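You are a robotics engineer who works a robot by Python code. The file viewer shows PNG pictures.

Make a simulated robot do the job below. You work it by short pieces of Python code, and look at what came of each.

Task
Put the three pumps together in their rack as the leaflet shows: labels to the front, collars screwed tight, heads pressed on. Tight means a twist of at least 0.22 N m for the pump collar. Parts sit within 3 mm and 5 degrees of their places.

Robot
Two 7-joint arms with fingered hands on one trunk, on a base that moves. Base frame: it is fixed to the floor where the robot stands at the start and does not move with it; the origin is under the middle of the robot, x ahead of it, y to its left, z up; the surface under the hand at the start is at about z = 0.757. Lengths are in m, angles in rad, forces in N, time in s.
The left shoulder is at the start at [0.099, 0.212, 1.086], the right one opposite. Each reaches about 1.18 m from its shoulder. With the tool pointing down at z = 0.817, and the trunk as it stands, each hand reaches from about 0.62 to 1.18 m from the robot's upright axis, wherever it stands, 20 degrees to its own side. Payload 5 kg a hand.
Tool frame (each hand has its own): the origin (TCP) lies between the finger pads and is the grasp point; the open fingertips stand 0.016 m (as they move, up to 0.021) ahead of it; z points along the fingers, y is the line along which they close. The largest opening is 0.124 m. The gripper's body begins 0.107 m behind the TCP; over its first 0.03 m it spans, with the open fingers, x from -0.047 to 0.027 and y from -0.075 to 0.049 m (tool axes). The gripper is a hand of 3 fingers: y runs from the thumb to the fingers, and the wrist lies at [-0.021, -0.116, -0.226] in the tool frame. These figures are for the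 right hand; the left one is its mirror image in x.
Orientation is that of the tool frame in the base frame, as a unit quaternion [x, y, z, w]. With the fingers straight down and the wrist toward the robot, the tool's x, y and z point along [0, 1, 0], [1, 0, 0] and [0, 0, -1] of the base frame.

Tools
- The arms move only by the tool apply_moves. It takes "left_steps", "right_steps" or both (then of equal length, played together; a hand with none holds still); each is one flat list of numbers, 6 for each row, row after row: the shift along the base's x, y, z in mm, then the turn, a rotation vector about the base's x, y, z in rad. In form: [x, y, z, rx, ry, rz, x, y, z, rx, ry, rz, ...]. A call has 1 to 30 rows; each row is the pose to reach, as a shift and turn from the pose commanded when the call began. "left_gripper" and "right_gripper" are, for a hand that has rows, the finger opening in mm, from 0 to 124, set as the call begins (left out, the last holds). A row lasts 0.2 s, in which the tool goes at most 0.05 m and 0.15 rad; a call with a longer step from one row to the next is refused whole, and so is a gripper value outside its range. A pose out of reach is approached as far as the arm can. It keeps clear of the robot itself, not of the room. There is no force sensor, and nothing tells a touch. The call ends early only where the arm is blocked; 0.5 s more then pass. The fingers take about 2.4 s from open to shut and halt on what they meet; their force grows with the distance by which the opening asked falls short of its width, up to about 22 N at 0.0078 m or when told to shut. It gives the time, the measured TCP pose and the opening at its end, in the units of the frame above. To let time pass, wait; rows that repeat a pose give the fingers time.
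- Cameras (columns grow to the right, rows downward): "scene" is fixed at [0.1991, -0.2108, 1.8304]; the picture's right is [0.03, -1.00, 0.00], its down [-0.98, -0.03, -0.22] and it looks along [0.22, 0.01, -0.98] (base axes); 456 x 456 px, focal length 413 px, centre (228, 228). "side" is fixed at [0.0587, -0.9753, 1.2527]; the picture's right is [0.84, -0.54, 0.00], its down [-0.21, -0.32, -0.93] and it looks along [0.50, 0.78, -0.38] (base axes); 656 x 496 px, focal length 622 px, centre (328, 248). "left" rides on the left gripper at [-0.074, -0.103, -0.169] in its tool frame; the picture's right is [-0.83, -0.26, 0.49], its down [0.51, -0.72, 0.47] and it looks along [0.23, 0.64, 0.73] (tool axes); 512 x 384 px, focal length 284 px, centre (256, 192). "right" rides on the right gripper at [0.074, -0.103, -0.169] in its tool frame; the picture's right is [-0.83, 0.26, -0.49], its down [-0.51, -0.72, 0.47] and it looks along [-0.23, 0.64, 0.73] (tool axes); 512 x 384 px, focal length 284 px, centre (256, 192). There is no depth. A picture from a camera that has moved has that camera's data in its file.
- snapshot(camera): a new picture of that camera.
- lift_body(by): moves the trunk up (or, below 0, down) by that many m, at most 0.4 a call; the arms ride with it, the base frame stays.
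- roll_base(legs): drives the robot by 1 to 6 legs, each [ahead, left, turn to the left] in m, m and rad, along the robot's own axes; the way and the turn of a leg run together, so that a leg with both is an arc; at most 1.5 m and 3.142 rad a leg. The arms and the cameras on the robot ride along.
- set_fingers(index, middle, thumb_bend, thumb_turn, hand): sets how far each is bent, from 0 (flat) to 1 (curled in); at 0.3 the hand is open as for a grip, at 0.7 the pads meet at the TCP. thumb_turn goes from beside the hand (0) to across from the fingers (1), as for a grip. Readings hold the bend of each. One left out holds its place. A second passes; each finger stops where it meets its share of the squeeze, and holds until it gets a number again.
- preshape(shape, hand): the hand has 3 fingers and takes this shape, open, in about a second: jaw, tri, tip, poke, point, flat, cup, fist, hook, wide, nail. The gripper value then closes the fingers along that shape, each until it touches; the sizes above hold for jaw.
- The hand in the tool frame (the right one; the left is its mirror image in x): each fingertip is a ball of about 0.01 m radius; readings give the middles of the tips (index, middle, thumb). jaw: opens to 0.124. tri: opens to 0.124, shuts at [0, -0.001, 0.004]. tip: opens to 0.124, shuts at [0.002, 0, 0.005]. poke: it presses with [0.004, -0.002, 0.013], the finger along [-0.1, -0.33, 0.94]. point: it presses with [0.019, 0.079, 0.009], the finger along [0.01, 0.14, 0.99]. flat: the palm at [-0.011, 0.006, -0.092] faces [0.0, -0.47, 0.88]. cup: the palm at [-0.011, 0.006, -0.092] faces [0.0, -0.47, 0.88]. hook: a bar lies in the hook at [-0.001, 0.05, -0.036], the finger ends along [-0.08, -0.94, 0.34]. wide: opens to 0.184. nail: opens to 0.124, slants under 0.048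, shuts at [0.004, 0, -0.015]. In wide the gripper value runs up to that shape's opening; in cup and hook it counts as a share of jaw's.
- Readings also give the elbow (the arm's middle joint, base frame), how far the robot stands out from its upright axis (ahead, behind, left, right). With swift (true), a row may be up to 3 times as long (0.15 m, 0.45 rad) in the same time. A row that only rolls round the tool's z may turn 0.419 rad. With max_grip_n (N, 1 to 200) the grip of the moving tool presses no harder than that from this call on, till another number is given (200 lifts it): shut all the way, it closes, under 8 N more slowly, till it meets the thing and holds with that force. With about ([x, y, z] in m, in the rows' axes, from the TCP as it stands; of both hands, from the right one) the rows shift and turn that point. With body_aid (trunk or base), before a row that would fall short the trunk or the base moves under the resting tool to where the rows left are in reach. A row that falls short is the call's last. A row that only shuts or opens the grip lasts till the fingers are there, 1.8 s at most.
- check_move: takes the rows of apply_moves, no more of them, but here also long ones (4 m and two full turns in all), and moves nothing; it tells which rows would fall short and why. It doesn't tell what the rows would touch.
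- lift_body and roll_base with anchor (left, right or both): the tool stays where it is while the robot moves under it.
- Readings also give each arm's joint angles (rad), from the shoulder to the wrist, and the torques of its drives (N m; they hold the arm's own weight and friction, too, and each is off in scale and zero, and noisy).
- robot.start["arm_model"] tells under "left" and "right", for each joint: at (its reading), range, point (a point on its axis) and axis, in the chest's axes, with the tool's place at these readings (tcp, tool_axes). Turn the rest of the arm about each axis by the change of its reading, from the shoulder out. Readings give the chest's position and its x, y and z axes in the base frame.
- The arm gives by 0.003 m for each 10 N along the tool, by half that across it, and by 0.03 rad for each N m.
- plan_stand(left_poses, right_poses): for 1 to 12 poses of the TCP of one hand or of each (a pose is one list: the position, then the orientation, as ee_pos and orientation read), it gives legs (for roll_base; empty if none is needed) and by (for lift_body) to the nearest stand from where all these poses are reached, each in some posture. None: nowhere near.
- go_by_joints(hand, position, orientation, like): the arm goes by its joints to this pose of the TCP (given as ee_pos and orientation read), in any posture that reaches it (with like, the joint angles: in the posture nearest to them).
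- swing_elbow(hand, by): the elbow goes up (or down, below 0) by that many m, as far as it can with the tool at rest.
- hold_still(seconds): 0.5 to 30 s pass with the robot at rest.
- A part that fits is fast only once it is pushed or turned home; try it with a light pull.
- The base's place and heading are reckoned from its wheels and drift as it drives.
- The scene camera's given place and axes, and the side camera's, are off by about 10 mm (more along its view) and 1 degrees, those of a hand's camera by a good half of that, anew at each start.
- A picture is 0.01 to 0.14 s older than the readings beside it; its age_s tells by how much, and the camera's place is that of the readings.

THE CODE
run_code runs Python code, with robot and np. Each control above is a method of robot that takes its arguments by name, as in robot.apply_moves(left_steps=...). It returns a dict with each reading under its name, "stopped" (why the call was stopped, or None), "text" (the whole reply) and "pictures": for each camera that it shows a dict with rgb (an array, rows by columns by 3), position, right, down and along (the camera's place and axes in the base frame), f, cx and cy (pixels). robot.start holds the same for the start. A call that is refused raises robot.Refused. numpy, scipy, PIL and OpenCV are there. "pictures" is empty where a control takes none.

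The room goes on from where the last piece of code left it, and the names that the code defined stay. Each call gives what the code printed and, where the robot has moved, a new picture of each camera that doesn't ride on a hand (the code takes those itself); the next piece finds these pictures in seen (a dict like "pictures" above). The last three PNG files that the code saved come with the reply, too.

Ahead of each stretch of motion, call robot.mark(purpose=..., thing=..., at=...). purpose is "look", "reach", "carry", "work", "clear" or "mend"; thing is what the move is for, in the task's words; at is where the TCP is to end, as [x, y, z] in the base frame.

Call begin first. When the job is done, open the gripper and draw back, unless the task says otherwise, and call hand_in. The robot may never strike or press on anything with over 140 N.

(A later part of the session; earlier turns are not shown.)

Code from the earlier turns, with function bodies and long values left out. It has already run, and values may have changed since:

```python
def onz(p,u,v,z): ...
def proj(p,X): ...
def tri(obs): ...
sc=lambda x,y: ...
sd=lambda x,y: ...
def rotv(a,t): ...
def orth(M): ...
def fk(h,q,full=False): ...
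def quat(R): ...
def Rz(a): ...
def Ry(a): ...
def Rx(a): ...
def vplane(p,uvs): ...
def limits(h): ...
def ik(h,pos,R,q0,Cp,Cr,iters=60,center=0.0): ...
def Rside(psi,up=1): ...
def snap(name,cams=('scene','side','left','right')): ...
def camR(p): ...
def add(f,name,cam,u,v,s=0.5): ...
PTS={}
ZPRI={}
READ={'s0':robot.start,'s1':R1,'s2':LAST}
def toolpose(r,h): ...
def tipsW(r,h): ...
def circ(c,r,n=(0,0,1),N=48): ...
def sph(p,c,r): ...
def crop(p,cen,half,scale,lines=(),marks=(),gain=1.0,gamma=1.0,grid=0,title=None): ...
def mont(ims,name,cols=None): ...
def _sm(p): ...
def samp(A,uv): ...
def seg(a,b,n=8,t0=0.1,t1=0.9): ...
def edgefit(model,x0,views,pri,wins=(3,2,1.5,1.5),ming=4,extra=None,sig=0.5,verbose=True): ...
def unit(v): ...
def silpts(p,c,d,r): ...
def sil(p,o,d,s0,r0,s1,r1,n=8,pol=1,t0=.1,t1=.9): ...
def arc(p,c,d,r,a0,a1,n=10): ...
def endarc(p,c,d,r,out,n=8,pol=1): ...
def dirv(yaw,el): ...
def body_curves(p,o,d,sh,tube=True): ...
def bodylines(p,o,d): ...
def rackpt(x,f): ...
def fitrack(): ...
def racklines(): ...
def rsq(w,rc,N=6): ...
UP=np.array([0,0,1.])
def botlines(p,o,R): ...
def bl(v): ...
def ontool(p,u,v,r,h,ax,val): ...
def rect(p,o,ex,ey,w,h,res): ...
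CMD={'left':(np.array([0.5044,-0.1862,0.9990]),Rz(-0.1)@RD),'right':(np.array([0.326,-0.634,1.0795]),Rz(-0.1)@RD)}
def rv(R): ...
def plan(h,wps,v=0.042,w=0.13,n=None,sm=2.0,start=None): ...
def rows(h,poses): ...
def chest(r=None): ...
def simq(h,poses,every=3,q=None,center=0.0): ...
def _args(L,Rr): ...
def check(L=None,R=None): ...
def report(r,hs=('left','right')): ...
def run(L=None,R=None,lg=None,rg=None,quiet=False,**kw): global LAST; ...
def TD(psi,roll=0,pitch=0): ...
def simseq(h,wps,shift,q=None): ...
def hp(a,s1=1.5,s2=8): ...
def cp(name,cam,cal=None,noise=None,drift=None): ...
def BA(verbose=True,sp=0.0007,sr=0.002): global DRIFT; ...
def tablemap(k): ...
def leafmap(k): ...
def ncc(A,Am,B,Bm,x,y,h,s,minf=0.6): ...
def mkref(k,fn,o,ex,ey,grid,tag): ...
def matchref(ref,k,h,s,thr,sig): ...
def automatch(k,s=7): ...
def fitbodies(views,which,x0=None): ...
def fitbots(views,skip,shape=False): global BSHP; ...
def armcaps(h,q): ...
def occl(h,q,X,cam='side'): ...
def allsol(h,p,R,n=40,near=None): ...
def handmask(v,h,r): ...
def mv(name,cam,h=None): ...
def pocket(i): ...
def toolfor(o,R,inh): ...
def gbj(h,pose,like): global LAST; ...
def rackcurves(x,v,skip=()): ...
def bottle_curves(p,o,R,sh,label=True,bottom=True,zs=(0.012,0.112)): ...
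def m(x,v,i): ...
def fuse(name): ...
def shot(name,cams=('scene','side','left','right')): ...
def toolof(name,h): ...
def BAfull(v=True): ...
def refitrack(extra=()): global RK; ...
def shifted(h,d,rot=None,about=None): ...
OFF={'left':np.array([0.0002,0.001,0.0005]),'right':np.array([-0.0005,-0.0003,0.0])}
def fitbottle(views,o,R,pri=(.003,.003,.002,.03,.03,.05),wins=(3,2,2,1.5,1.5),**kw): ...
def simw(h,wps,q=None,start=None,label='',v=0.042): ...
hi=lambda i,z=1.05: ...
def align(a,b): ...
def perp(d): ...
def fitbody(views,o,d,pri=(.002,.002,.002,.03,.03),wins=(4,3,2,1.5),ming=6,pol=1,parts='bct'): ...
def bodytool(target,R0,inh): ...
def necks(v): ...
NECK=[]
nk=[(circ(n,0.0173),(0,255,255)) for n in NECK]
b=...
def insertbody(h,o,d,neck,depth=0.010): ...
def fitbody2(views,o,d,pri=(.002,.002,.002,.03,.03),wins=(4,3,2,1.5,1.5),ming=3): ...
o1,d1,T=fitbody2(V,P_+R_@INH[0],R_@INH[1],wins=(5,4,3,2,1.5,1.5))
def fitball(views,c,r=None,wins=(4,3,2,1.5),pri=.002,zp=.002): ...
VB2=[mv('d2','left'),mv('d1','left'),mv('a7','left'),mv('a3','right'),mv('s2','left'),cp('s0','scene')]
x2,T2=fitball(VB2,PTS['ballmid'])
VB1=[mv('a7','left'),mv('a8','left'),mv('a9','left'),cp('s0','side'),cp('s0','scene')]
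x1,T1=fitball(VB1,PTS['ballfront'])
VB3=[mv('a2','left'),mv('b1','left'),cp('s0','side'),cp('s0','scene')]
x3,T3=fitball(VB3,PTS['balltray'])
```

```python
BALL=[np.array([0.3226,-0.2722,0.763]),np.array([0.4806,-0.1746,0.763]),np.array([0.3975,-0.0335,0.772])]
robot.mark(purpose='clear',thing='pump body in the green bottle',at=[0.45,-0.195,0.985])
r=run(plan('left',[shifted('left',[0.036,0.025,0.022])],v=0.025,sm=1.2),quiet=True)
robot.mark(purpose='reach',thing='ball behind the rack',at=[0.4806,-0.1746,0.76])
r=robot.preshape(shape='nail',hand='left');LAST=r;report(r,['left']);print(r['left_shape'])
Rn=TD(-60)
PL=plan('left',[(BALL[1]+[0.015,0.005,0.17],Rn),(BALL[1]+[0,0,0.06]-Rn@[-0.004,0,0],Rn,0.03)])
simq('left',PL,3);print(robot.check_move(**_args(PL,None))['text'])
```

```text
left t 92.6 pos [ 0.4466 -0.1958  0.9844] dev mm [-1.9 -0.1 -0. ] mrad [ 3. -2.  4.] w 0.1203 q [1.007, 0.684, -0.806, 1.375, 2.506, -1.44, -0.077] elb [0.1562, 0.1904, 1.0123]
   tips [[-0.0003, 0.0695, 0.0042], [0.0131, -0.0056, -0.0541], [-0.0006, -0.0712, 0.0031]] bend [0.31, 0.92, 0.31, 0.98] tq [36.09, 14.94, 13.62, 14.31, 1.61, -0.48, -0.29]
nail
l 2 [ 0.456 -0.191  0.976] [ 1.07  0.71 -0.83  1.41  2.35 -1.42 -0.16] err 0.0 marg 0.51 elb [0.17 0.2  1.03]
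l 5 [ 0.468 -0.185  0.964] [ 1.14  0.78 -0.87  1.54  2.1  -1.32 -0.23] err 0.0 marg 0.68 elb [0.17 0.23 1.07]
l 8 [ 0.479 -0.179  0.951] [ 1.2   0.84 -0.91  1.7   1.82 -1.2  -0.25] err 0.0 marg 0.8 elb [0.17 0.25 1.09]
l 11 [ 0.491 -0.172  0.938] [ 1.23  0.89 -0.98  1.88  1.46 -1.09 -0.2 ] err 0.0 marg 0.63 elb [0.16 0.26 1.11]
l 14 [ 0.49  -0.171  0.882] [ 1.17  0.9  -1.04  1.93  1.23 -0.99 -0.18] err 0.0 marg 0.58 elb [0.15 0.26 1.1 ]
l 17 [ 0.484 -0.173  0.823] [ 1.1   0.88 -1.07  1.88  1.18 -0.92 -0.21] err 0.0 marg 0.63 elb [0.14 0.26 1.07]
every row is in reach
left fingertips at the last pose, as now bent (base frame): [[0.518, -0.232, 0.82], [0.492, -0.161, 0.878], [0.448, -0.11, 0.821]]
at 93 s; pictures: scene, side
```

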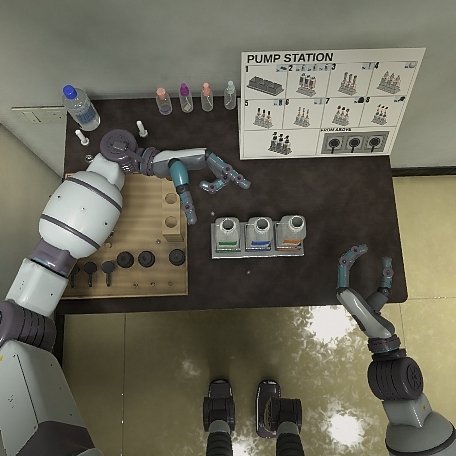

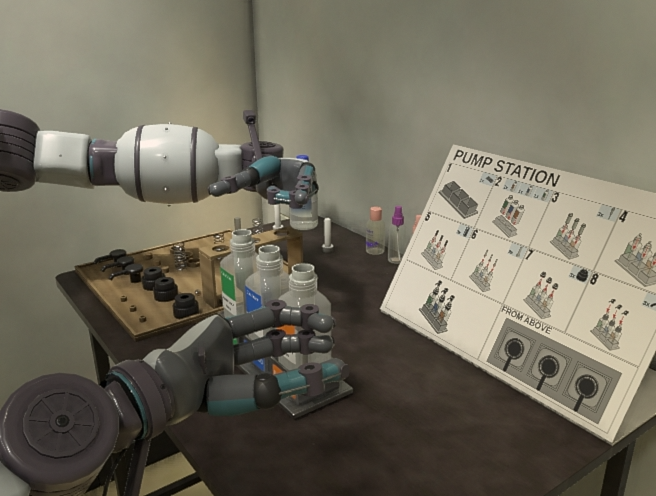

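```python
PL=plan('left',[(BALL[1]+[0.015,0.005,0.17],Rn),(BALL[1]+[0,0,0.04]-Rn@[-0.004,0,0],Rn,0.03)])
r=run(PL,lg=22)
s=shot('g1');automatch(('g1','left'));BAfull(None)
def tipsT(name,h):
    P0,R0=toolof(name,h);return P0+np.array(READ[name][h+'_fingertips'])@R0.T
def tipc(v,name,h='left',r_=.01):return [(sph(v,t,r_),(0,255,0)) for t in tipsT(name,h)]
v=cp('g1','left');vs=cp('g1','side');print(toolof('g1','left')[0]-CMD['left'][0])
mont([crop(v,(265,260),(70,70),5,tipc(v,'g1')+[sph(v,BALL[1],.006)],gamma=.7),crop(vs,toolof('g1','left')[0],(45,45),8,tipc(vs,'g1')+[sph(vs,BALL[1],.006)],gamma=.8)],'a.png')
```

```text
left t 96.8 pos [ 0.4833 -0.1721  0.8049] dev mm [-0.8  0.5  1.9] mrad [-1.  4.  2.] w 0.0223 q [1.087, 0.873, -1.079, 1.859, 1.171, -0.892, -0.229] elb [0.1381, 0.2551, 1.0716]
   tips [[-0.0053, 0.0204, -0.0145], [0.0131, -0.004, -0.057], [-0.003, -0.0227, -0.0165]] bend [0.72, 0.93, 0.5, 1.0] tq [31.21, 14.37, 16.27, 13.29, 0.17, 0.9, 0.01]
('g1', 'left') table (3, array([ 0.4, -1.6])) leaflet (28, array([ 2. , -3.1]))
[0.0004 0.0009 0.0013]
a.png [((195, 190, 5), (0, 0)), ((233, 247, 8), (720, 0))]
at 97 s; pictures: scene, side, a.png
```

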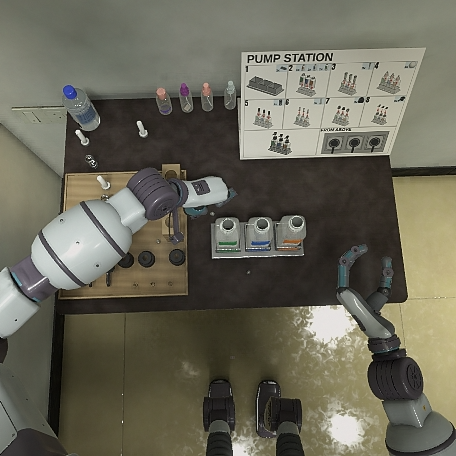

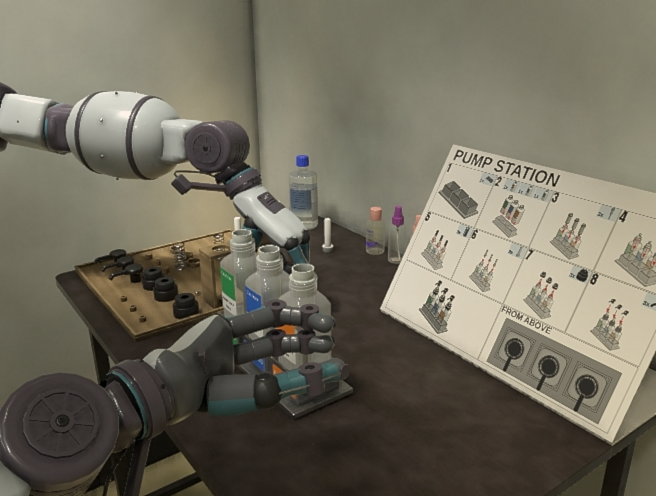

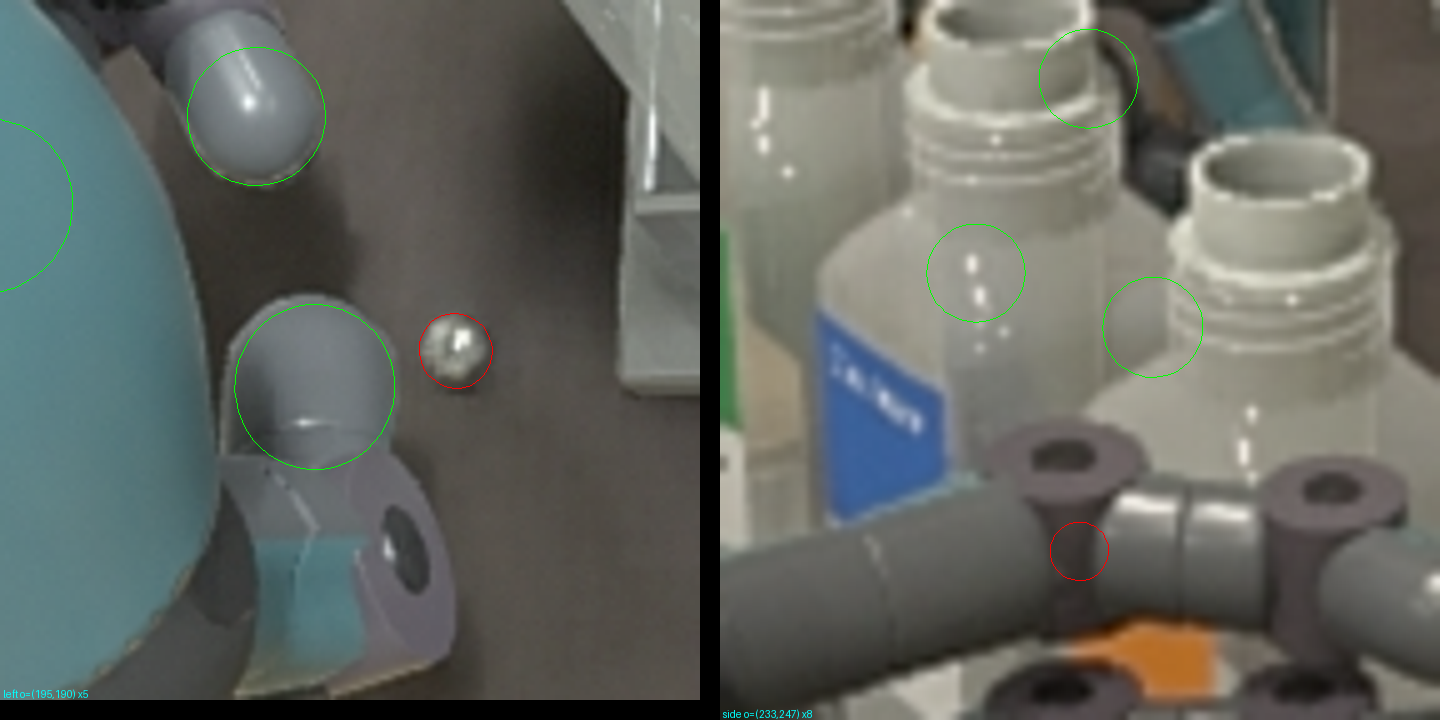

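```python
off=toolof('g1','left')[0]-CMD['left'][0]
NM=np.array([-0.004,-0.0008,0])
tp=np.r_[(BALL[1]-Rn@NM)[:2],0.7527]-off
r=run(plan('left',[(tp+[0,0,0.012],Rn,0.018),(tp,Rn,0.006)],sm=1.3))
s=shot('g2',('left',));automatch(('g2','left'));BAfull(None)
v=cp('g2','left');print(toolof('g2','left')[0],toolof('g2','left')[0]-CMD['left'][0])
mont([crop(v,(255,250),(60,60),7,tipc(v,'g2')+[sph(v,BALL[1],.0055)],gamma=.7)],'a.png')
```

```text
left t 98.4 pos [ 0.4821 -0.1741  0.7522] dev mm [-1.9  0.1  0.8] mrad [-2.  1.  2.] w 0.0222 q [1.038, 0.838, -1.098, 1.785, 1.143, -0.829, -0.276] elb [0.1331, 0.2438, 1.0469]
   tips [[-0.0053, 0.0204, -0.0145], [0.0131, -0.004, -0.057], [-0.003, -0.0227, -0.0165]] bend [0.72, 0.93, 0.5, 1.0] tq [30.57, 15.25, 15.24, 13.25, -0.02, 0.72, -0.2]
('g2', 'left') table (0, None) leaflet (16, array([ 1.3, -1.2]))
[ 0.484 -0.174  0.752] [0.     0.0001 0.0006]
a.png [((195, 190, 7), (0, 0))]
at 98 s; pictures: scene, side, a.png
```

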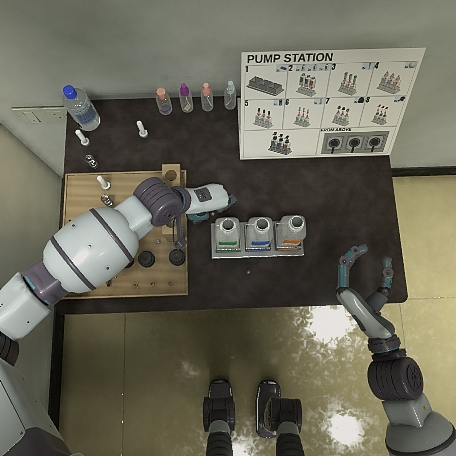

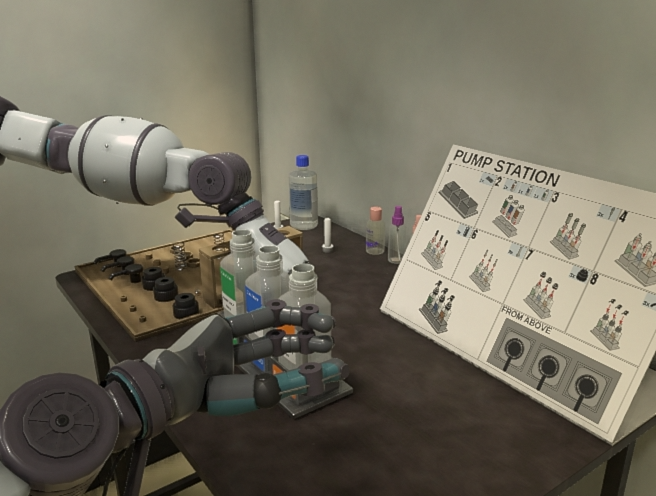

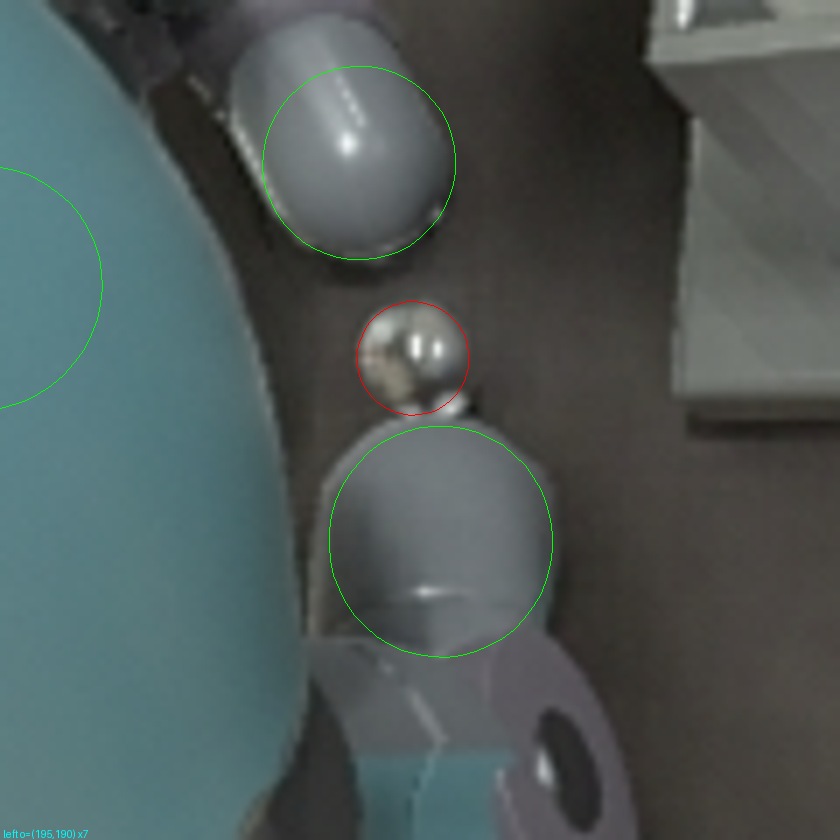

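```python
t=shifted('left',[0,0,-0.0015])
r=run([t,t,t,t,t,t],lg=0,max_grip_n=5)
s=shot('g3',('left',));automatch(('g3','left'));BAfull(None)
v=cp('g3','left');print(toolof('g3','left')[0],toolof('g3','left')[0]-CMD['left'][0])
mont([crop(v,(255,250),(60,60),7,tipc(v,'g3')+[sph(v,BALL[1],.0055)],gamma=.7)],'a.png')
```

```text
left t 100.1 pos [ 0.4843 -0.1749  0.7519] dev mm [ 0.3 -0.7  2. ] mrad [-2.  1.  2.] w 0.0061 q [1.037, 0.838, -1.098, 1.784, 1.143, -0.827, -0.276] elb [0.1331, 0.2438, 1.0469]
   tips [[-0.0054, 0.0104, -0.014], [0.0131, -0.0045, -0.0659], [-0.0025, -0.0152, -0.0168]] bend [0.75, 0.98, 0.5, 1.0] tq [30.41, 15.02, 13.04, 12.72, -0.16, 0.24, -0.17]
('g3', 'left') table (0, None) leaflet (15, array([ 1.4, -2.9]))
[ 0.4843 -0.1742  0.7512] [ 0.0003 -0.      0.0013]
a.png [((195, 190, 7), (0, 0))]
at 100 s; pictures: scene, side, a.png
```

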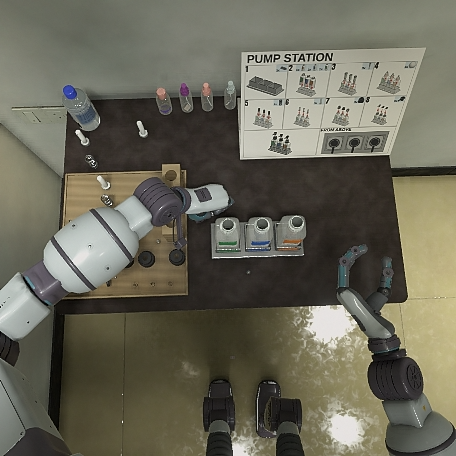

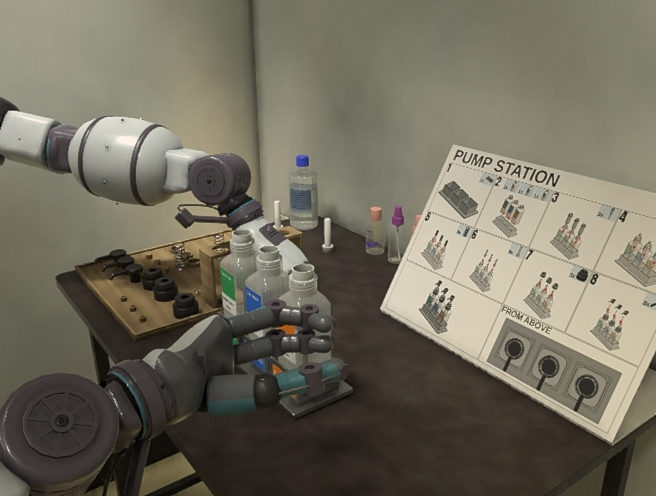

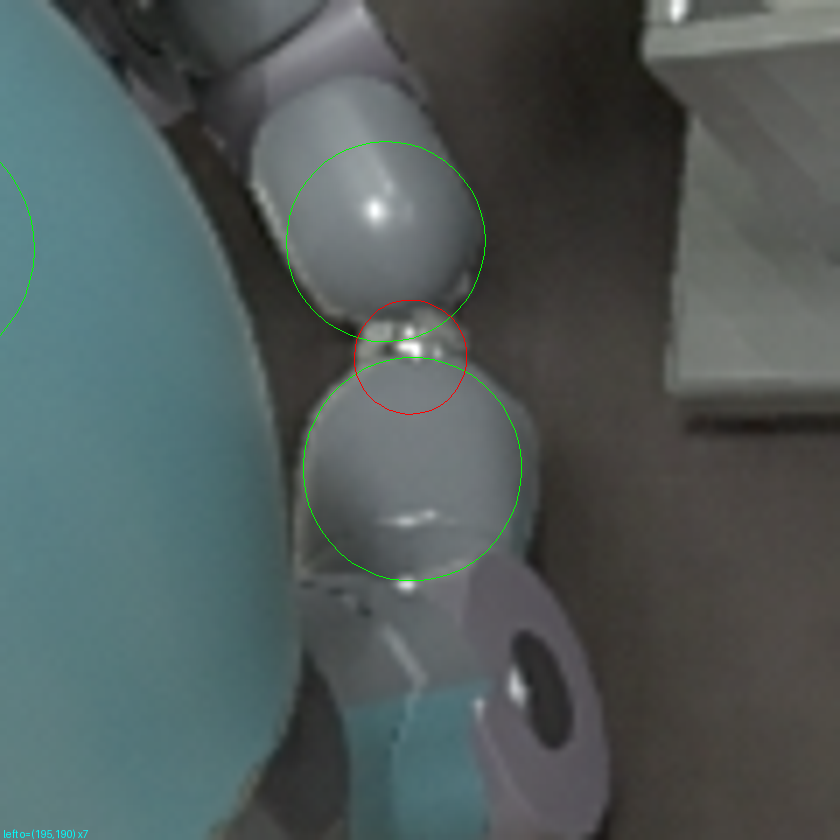

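```python
s=shot('g4',('scene','side'))
def mouthcurves(v,c,ro=0.0137,ri=0.0115,sides=True):
    if v['cam']=='scene':return [(arc(v,c,UP,(ro+ri)/2,-180,180,24),2)]
    out=[(arc(v,c,UP,(ro+ri)/2,-180,180,36),2)]
    if sides:out+=sil(v,c,-UP,0.001,ro,0.009,ro,4,0)
    return out
def fitmouth(views,c,pri=(.002,.002,.001),wins=(2.5,2,1.5,1.5),**kw):
    x,s,T=edgefit(lambda x,v,i:mouthcurves(v,x,**kw),c,views,pri,wins=wins,ming=4);print(x,'+-',np.round(s*1000,2));return x,T
Vm=[cp('g4','scene'),cp('g4','side'),cp('f5','side')];MOUTH=[];ims=[]
for i in range(3):
    c,T=fitmouth(Vm,NECK[i]+[0,0,0.0148]);MOUTH.append(c)
    ims+=[crop(Vm[k],c,18,10,[circ(c,0.0137),circ(c,0.0115)],list(T[k])) for k in(0,1)]
mont([ims[k] for k in(0,2,4,1,3,5)],'a.png',3)
```

```text
fit [(23, 24, 0.55), (44, 44, 0.37), (43, 44, 0.18)]
[ 0.4054 -0.218   0.9398] +- [0.24 0.46 0.23]
fit [(22, 24, 0.51), (41, 44, 0.43), (43, 44, 0.15)]
[ 0.4088 -0.2949  0.9398] +- [0.25 0.43 0.23]
fit [(24, 24, 0.45), (40, 44, 0.28), (42, 44, 0.19)]
[ 0.4149 -0.3728  0.9395] +- [0.24 0.38 0.22]
a.png [((211, 207, 10), (0, 0)), ((245, 206, 10), (360, 0)), ((280, 204, 10), (720, 0)), ((224, 215, 10), (0, 360)), ((251, 231, 10), (360, 360)), ((285, 250, 10), (720, 360))]
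at 100 s; pictures: a.png
```

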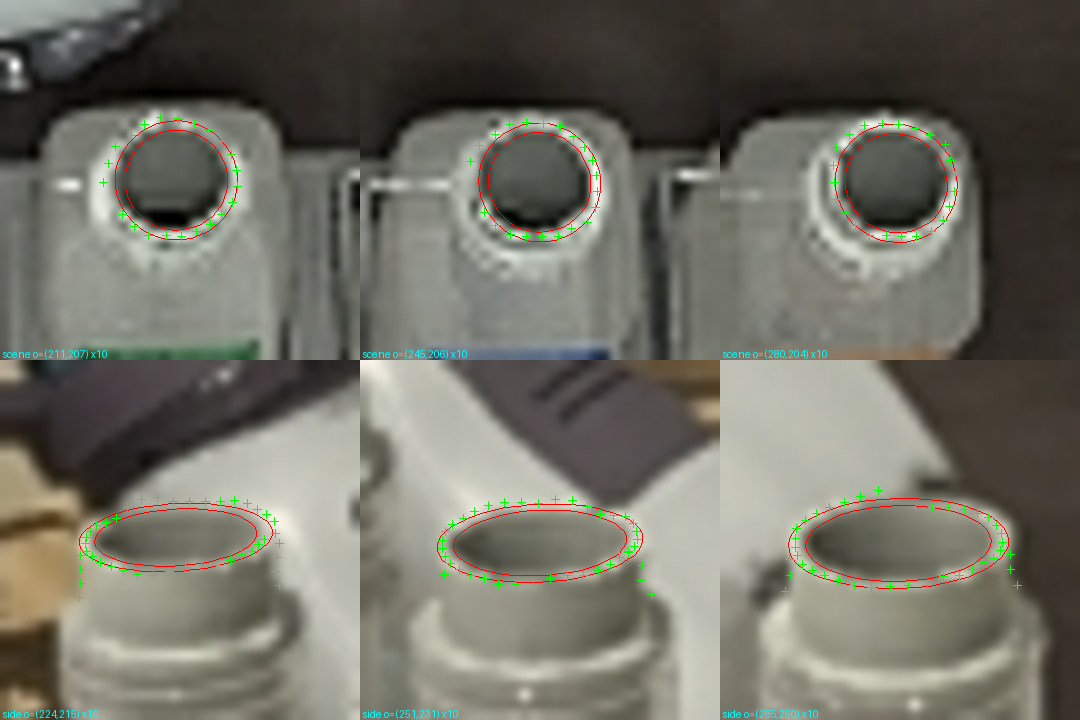

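```python
P_,R_=toolof('g3','left');INBALL=R_.T@(BALL[1]-[0,0,0.0005]-P_);print(INBALL)
def ballcarry(i,Rt,inb,off=np.array([0.0003,0.0005,0.001]),via=()):
    tp=MOUTH[i]+[0,0,0.009]-Rt@inb-off;p0=CMD['left'][0]
    return plan('left',[(p0+[0,0,0.02],None,0.008),(np.r_[p0[:2],0.962],None,0.036),*via,(tp+[0,0,0.025],Rt,0.035),(tp,Rt,0.012)],sm=1.5)
robot.mark(purpose='carry',thing='ball to the green bottle\'s pump body',at=[float(x) for x in MOUTH[0]])
r=run(ballcarry(0,Rn,INBALL))
s=shot('g5');automatch(('g5','left'));BAfull(None)
def showball(name,i,inb):
    v=cp(name,'left');vs=cp(name,'side');P0,R0=toolof(name,'left');b=P0+R0@inb;print('ball',b,'mouth',MOUTH[i],(P0-CMD['left'][0])*1000)
    mo=[(circ(m_,0.0137),(0,255,255)) for m_ in MOUTH]
    mont([crop(v,(262,255),(55,55),7,mo+[sph(v,b,.0055)],gamma=.8),crop(vs,b,(35,35),10,mo+[sph(vs,b,.0055)],gamma=.8)],'a.png')
showball('g5',0,INBALL)
```

```text
[-0.0035 -0.0015 -0.0113]
left t 103.3 pos [ 0.4077 -0.2183  0.9374] dev mm [-1.1 -0.2  0.9] mrad [-1.  4.  2.] w 0.0036 q [1.18, 0.918, -1.031, 2.185, 1.122, -1.093, 0.075] elb [0.1505, 0.2738, 1.1038]
   tips [[-0.0064, 0.0112, -0.0137], [0.0131, -0.0036, -0.0676], [-0.0029, -0.0135, -0.0164]] bend [0.74, 0.99, 0.5, 1.0] tq [31.06, 12.41, 15.15, 11.54, -0.41, 0.93, -0.08]
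('g5', 'left') table (23, array([ 0.1, -1.3])) leaflet (21, array([ 0.5, -3.8]))
ball [ 0.4056 -0.2186  0.9485] mouth [ 0.4054 -0.218   0.9398] [ 0.4613 -0.0906  0.7207]
a.png [((207, 200, 7), (0, 0)), ((207, 192, 10), (770, 0))]
at 103 s; pictures: scene, side, a.png
```

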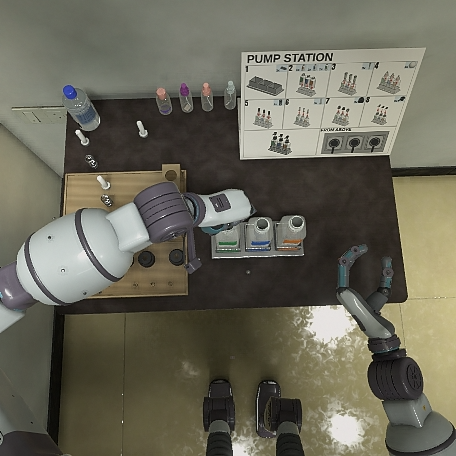

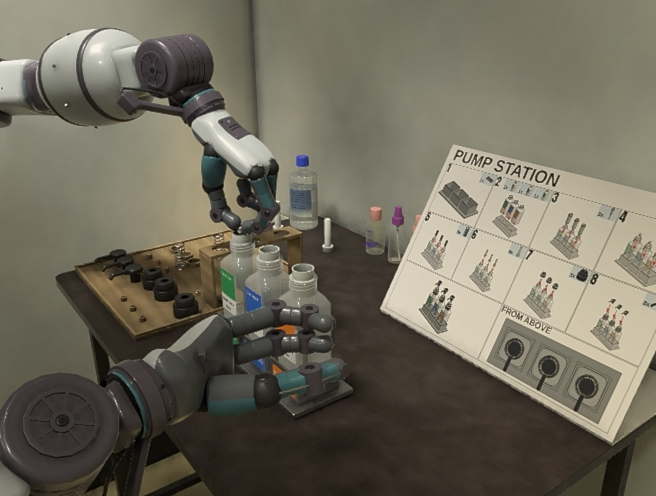

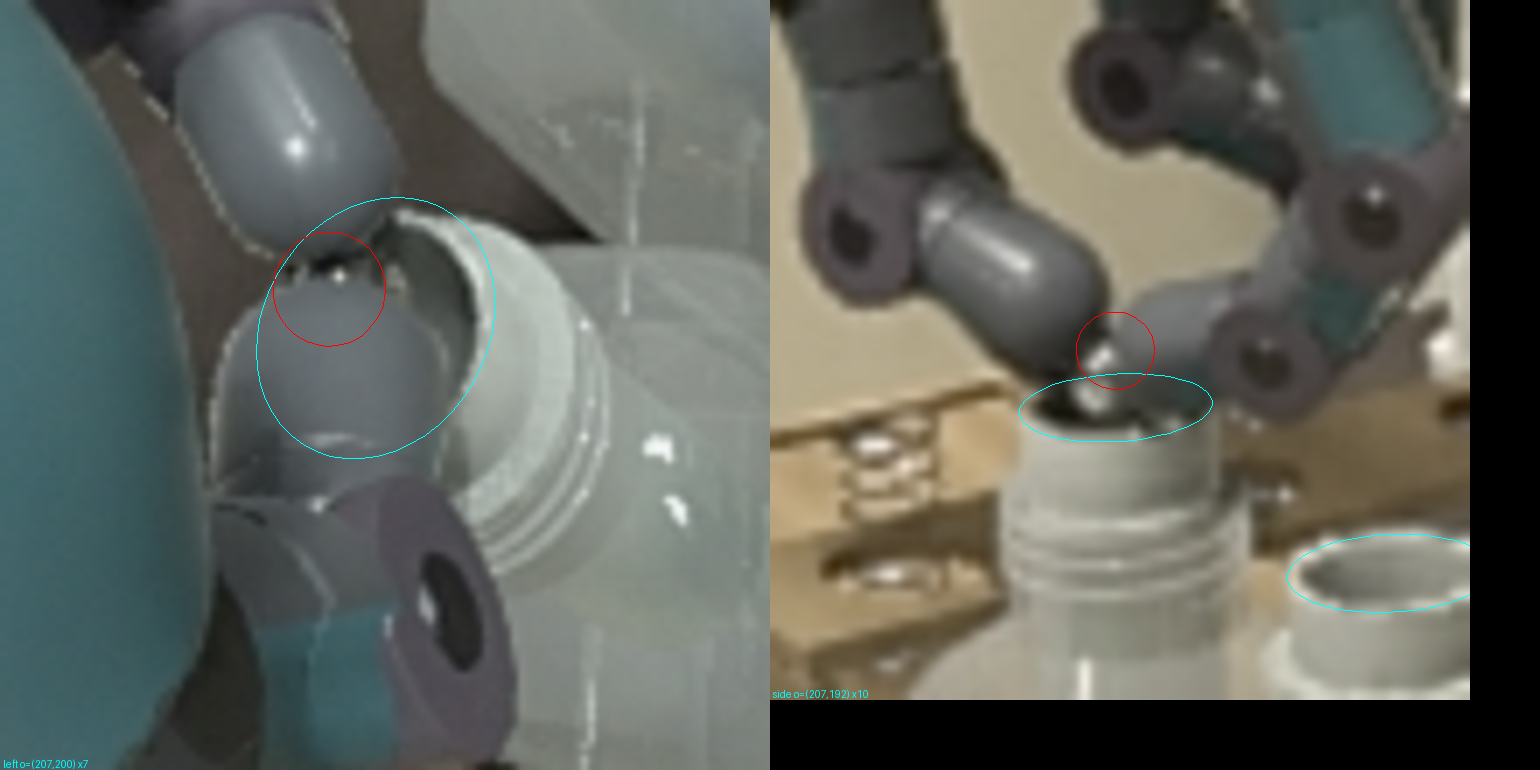

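```python
import inspect
showball('g5',0,INBALL)
```

```text
ball [ 0.4056 -0.2186  0.9485] mouth [ 0.4054 -0.218   0.9398] [ 0.4613 -0.0906  0.7207]
a.png [((207, 200, 7), (0, 0)), ((207, 192, 10), (770, 0))]
at 103 s; pictures: a.png
```

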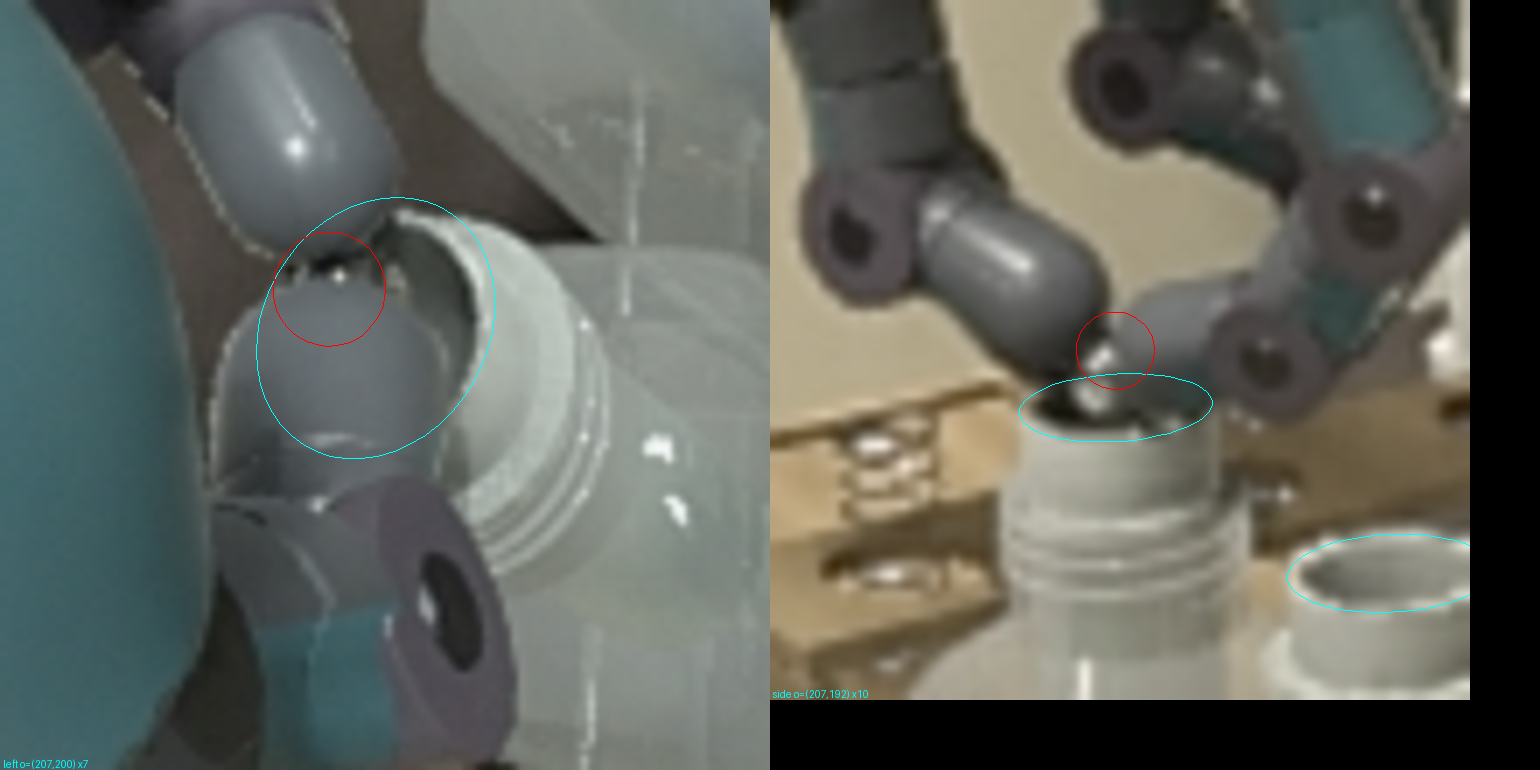

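```python
robot.mark(purpose='clear',thing='ball',at=[float(x) for x in CMD['left'][0]])
r=run(L=[CMD['left']]*2,lg=22)
shot('g6',('scene','side','left'));automatch(('g6','left'));BAfull(None)
showball('g6',0,INBALL)
```

```text
left t 104.7 pos [ 0.4078 -0.2182  0.9376] dev mm [-1.  -0.1  1.1] mrad [-1.  4.  2.] w 0.0216 q [1.18, 0.92, -1.031, 2.185, 1.122, -1.093, 0.075] elb [0.1505, 0.2738, 1.1038]
   tips [[-0.0054, 0.0215, -0.0133], [0.0131, -0.0048, -0.0567], [-0.0014, -0.0214, -0.0162]] bend [0.72, 0.93, 0.5, 1.0] tq [29.72, 12.78, 15.86, 11.81, -0.36, 0.87, 0.07]
('g6', 'left') table (22, array([ 0.1, -1.3])) leaflet (21, array([ 0.4, -3.6]))
ball [ 0.4056 -0.2185  0.9489] mouth [ 0.4054 -0.218   0.9398] [0.5225 0.0438 1.0346]
a.png [((207, 200, 7), (0, 0)), ((207, 192, 10), (770, 0))]
at 105 s; pictures: scene, side, a.png
```

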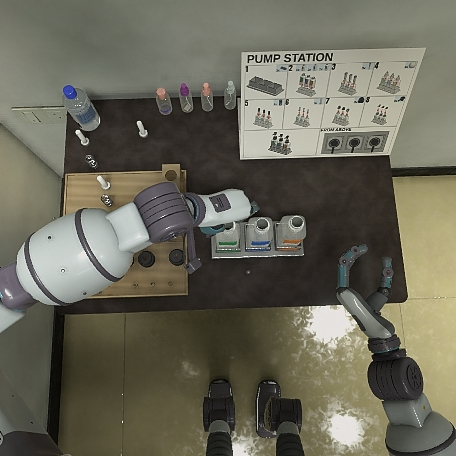

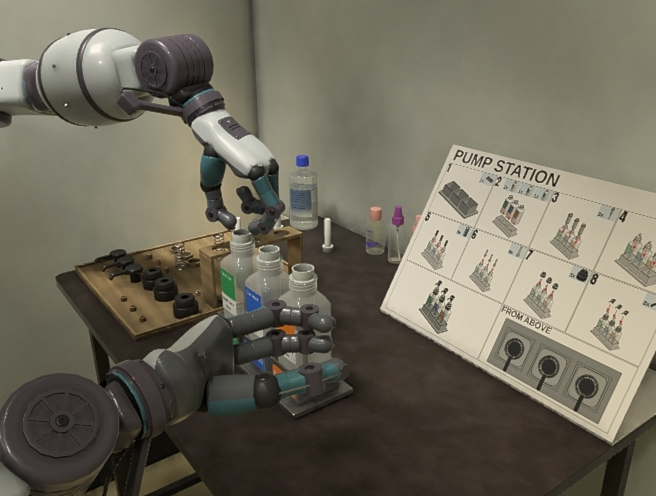

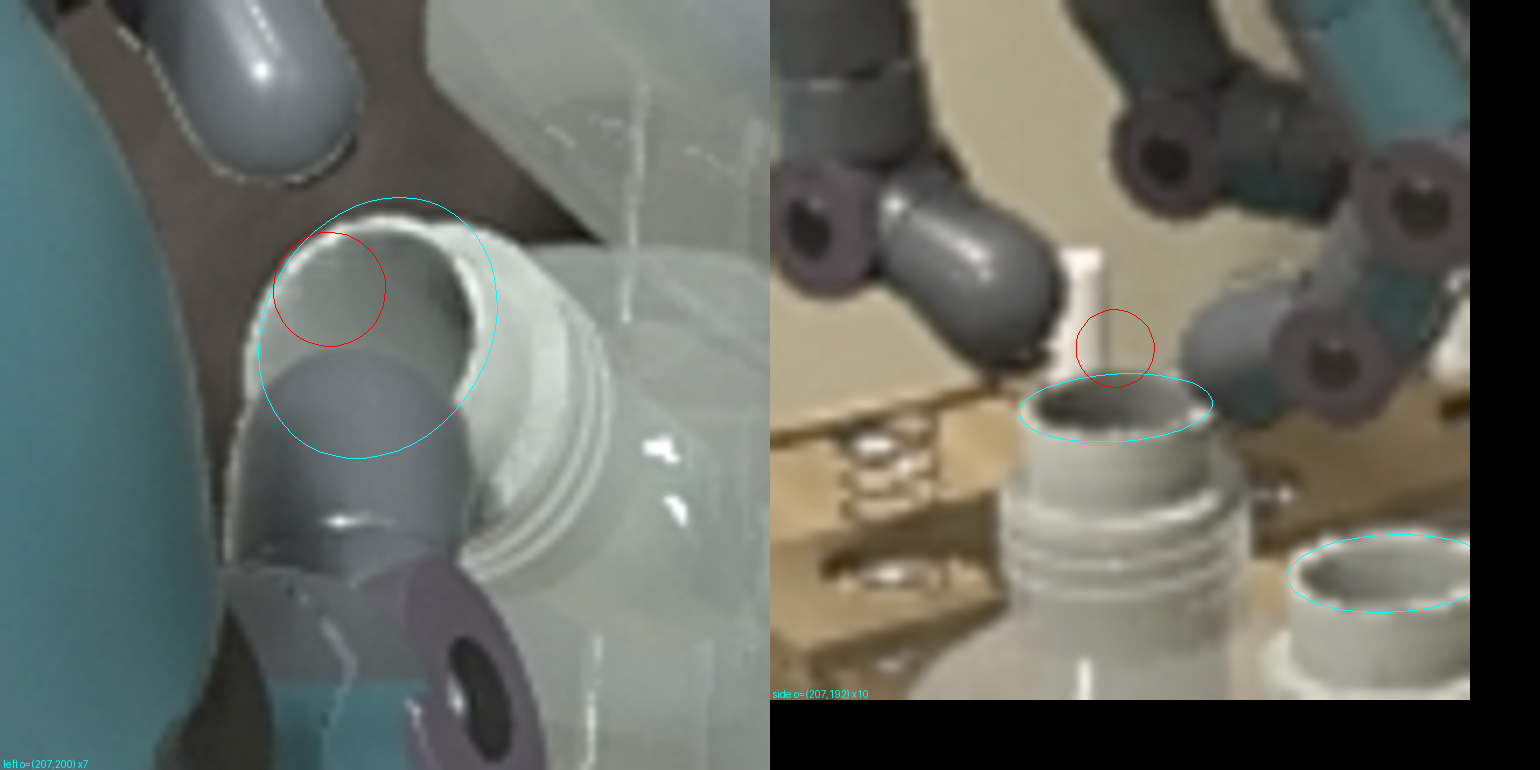

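```python
OFF['left']=np.array([0.0004,0.0003,0.001])
Rb=TD(-90,0,-8)
print(Rb)
tp=BALL[0]*[1,1,0]+[0,0,0.7625]-Rb@INBALL-OFF['left']
p0=CMD['left'][0]
PL=plan('left',[(p0+[-0.003,0,0.02],None,0.025),((0.315,-0.255,0.955),TD(-85,0,-8),0.04),((0.312,-0.27,0.86),Rb,0.042),(tp+[-0.003,0,0.03],Rb,0.035)],sm=1.5)
print(tp,len(PL));simq('left',PL,2)
print(robot.check_move(**_args(PL,None))['text'])
```

```text
[[ 0.9903  0.      0.1392]
 [ 0.     -1.      0.    ]
 [ 0.1392  0.     -0.9903]]
[ 0.3272 -0.274   0.7508] 11
l 1 [ 0.396 -0.222  0.955] [ 1.2   0.92 -1.03  2.22  1.14 -1.11  0.05] err 0.0 marg 0.29 elb [0.15 0.27 1.11]
l 3 [ 0.348 -0.241  0.956] [ 1.2   0.93 -1.07  2.31  1.17 -1.1  -0.11] err 0.0 marg 0.2 elb [0.15 0.27 1.11]
l 5 [ 0.315 -0.259  0.93 ] [ 1.17  0.91 -1.12  2.34  1.15 -1.08 -0.26] err 0.0 marg 0.17 elb [0.15 0.27 1.1 ]
l 7 [ 0.314 -0.27   0.854] [ 1.09  0.88 -1.2   2.25  1.08 -0.99 -0.39] err 0.0 marg 0.27 elb [0.14 0.26 1.07]
l 9 [ 0.323 -0.273  0.792] [ 1.04  0.84 -1.24  2.14  1.04 -0.92 -0.46] err 0.0 marg 0.37 elb [0.13 0.24 1.04]
l 10 [ 0.324 -0.274  0.781] [ 1.03  0.84 -1.24  2.12  1.03 -0.9  -0.48] err 0.0 marg 0.39 elb [0.13 0.24 1.04]
every row is in reach
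left fingertips at the last pose, as now bent (base frame): [[0.317, -0.295, 0.795], [0.329, -0.269, 0.84], [0.32, -0.251, 0.797]]
at 105 s; pictures: scene, side
```

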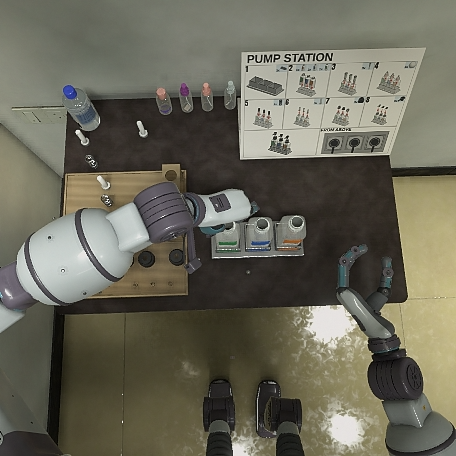

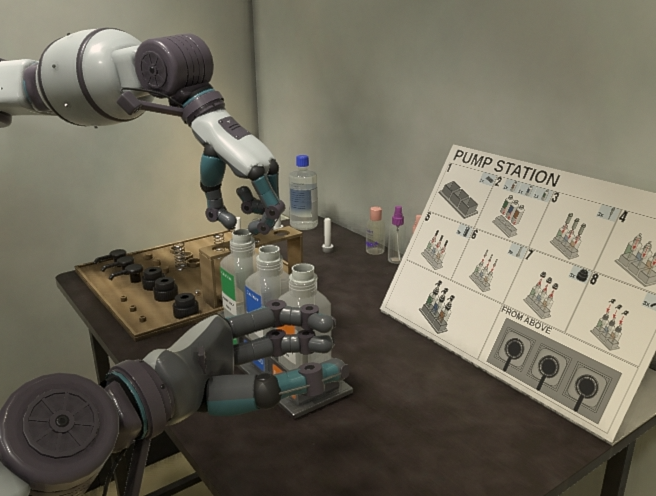

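```python
robot.mark(purpose='reach',thing='ball',at=[float(x) for x in tp])
r=run(L=PL,lg=22)
shot('h1',('scene','side','left'));automatch(('h1','left'));BAfull(None)
v=cp('h1','left');sc=cp('h1','scene');P0,R0=toolof('h1','left');print((P0-CMD['left'][0])*1000)
b0=BALL[0]*[1,1,0]+[0,0,0.7625]
mont([crop(v,b0,(55,55),7,[sph(v,b0,.0055)],gamma=.7),crop(sc,MOUTH[1],(55,30),7,[circ(m_,0.0137) for m_ in MOUTH],gamma=.8)],'a.png')
```

```text
left t 107.6 pos [ 0.3233 -0.2729  0.7823] dev mm [-0.9  1.1  1.5] mrad [ 2. -0.  2.] w 0.0219 q [1.03, 0.84, -1.248, 2.126, 1.031, -0.901, -0.466] elb [0.1279, 0.2409, 1.043]
   tips [[-0.0054, 0.0215, -0.0133], [0.0131, -0.0048, -0.0567], [-0.0031, -0.022, -0.0154]] bend [0.72, 0.93, 0.5, 1.0] tq [26.25, 11.48, 13.14, 15.66, -0.04, 0.91, -0.1]
('h1', 'left') table (12, array([-0.7, -1.1])) leaflet (0, None)
[-0.3165  0.3617  1.03  ]
a.png [((219, 199, 7), (0, 0)), ((208, 194, 7), (770, 0))]
at 108 s; pictures: scene, side, a.png
```

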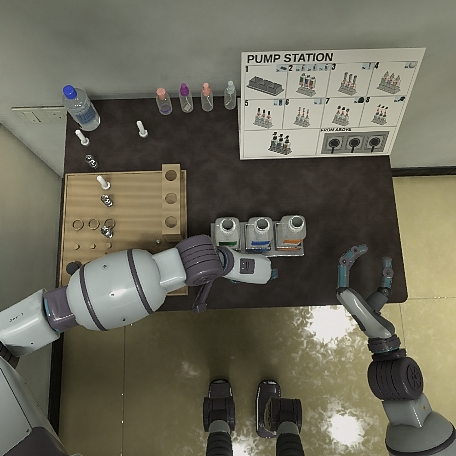

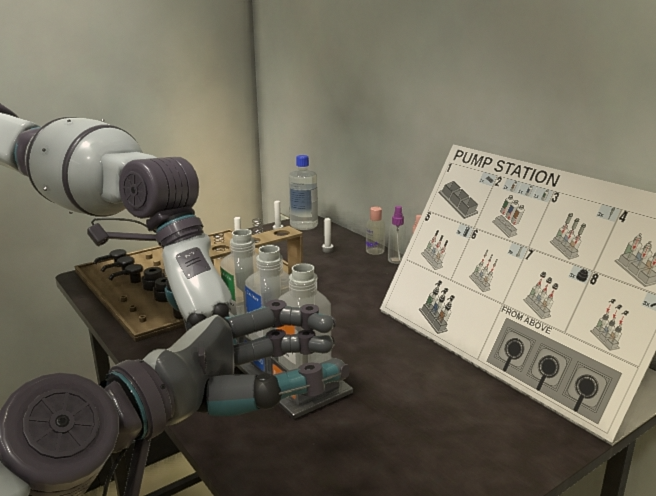

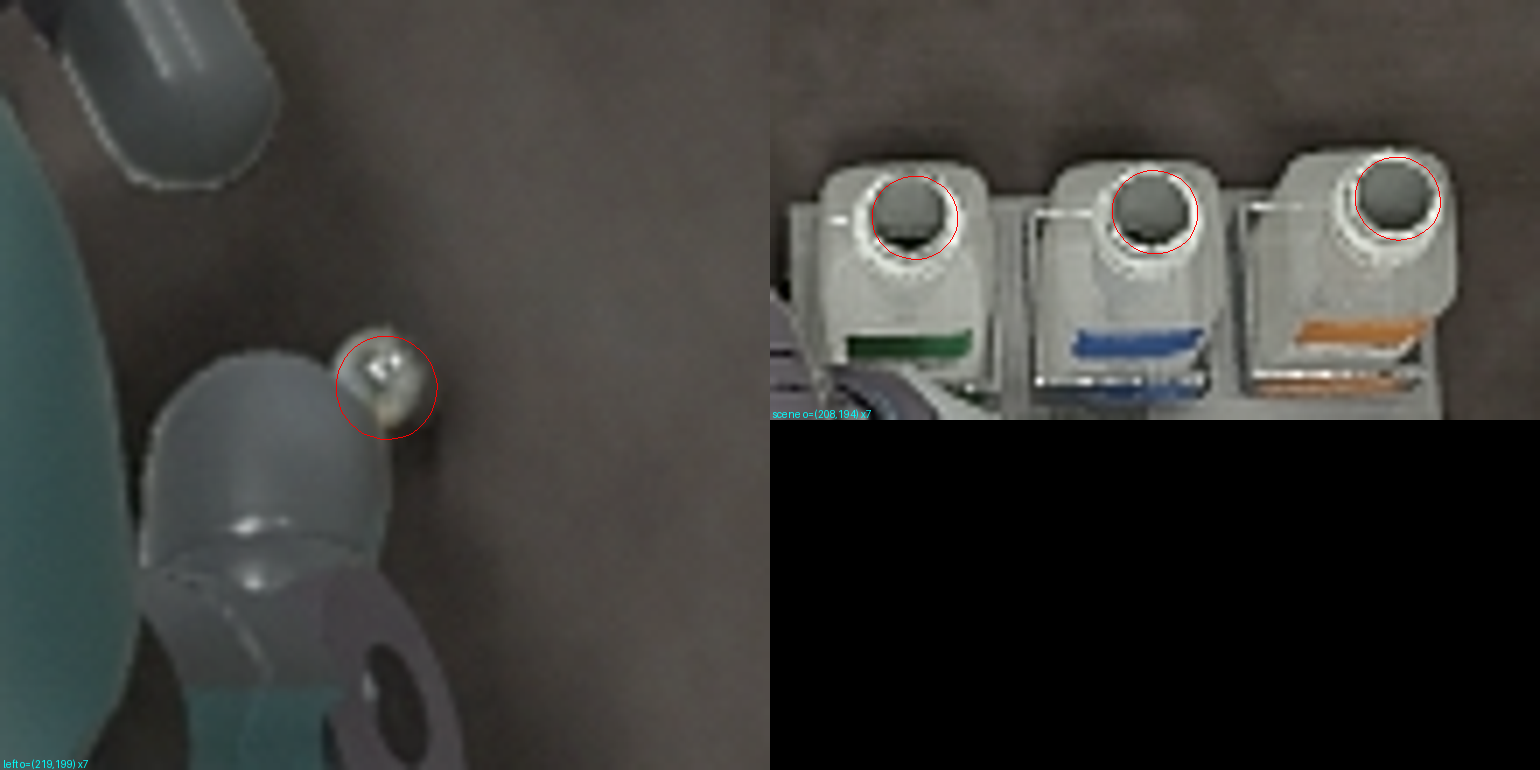

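```python
uv=np.array([219+378/7,199+377/7])
b=onz(v,uv,0.7625);print(b,b-b0)
print(R0.T@(b-P0))
tp=b-Rb@INBALL-np.array([0.0,0.0003,0.001]);print(tp,tp-CMD['left'][0])
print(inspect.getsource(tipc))
```

```text
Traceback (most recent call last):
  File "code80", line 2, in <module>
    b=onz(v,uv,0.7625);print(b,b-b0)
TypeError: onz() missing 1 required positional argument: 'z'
at 108 s; pictures: none, as the robot has not moved
```

```python
b=onz(v,*uv,0.7625);print(b,b-b0)
print(R0.T@(b-P0))
tp=b-Rb@INBALL-np.array([0.0,0.0003,0.001]);print(tp,tp-CMD['left'][0])
```

```text
[ 0.3232 -0.2739  0.7625] [ 0.0006 -0.0017  0.    ]
[-0.0034  0.0002  0.0191]
[ 0.3282 -0.2757  0.7508] [ 0.004  -0.0017 -0.03  ]
at 108 s; pictures: none, as the robot has not moved
```

```python
BALL[0]=b
tp=np.array([0.3279,-0.2755,0.7503])
PL=plan('left',[(tp+[-0.001,0,0.008],Rb,0.015),(tp,Rb,0.006)],sm=1.0)
r=run(L=PL)
r=run(L=[CMD['left']]*6,lg=0,max_grip_n=5)
shot('h2',('scene','side','left'));automatch(('h2','left'));BAfull(None)
v=cp('h2','left');P0,R0=toolof('h2','left');print((P0-CMD['left'][0])*1000)
vg=cp('g5','left')
mont([crop(v,(262,255),(55,55),7,[sph(v,b,.0055)],gamma=.7),crop(vg,(262,255),(55,55),7,gamma=.7)],'a.png')
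```

```text
left t 108.6 pos [ 0.3289 -0.2753  0.7529] dev mm [1.  0.2 2.6] mrad [-2. -2.  4.] w 0.0224 q [1.005, 0.819, -1.262, 2.07, 1.019, -0.862, -0.503] elb [0.1228, 0.2352, 1.0316]
   tips [[-0.0051, 0.0213, -0.0152], [0.0131, -0.0048, -0.0567], [-0.0031, -0.022, -0.0154]] bend [0.72, 0.93, 0.5, 1.0] tq [23.46, 11.86, 9.99, 14.03, 0.04, 0.01, -0.16]
left t 110.6 pos [ 0.3264 -0.2762  0.7521] dev mm [-1.5 -0.7  1.8] mrad [-0. -0.  4.] w 0.0069 q [1.005, 0.819, -1.262, 2.07, 1.018, -0.864, -0.503] elb [0.1228, 0.2352, 1.0316]
   tips [[-0.0059, 0.0116, -0.0149], [0.0124, -0.0042, -0.0688], [-0.003, -0.0137, -0.0166]] bend [0.75, 0.99, 0.5, 1.0] tq [25.92, 12.87, 11.15, 13.54, -0.16, 0.17, -0.15]
('h2', 'left') table (10, array([-1.3, -0.7])) leaflet (0, None)
[-0.2524 -0.4211  1.7727]
a.png [((207, 200, 7), (0, 0)), ((207, 200, 7), (770, 0))]
at 111 s; pictures: scene, side, a.png
```

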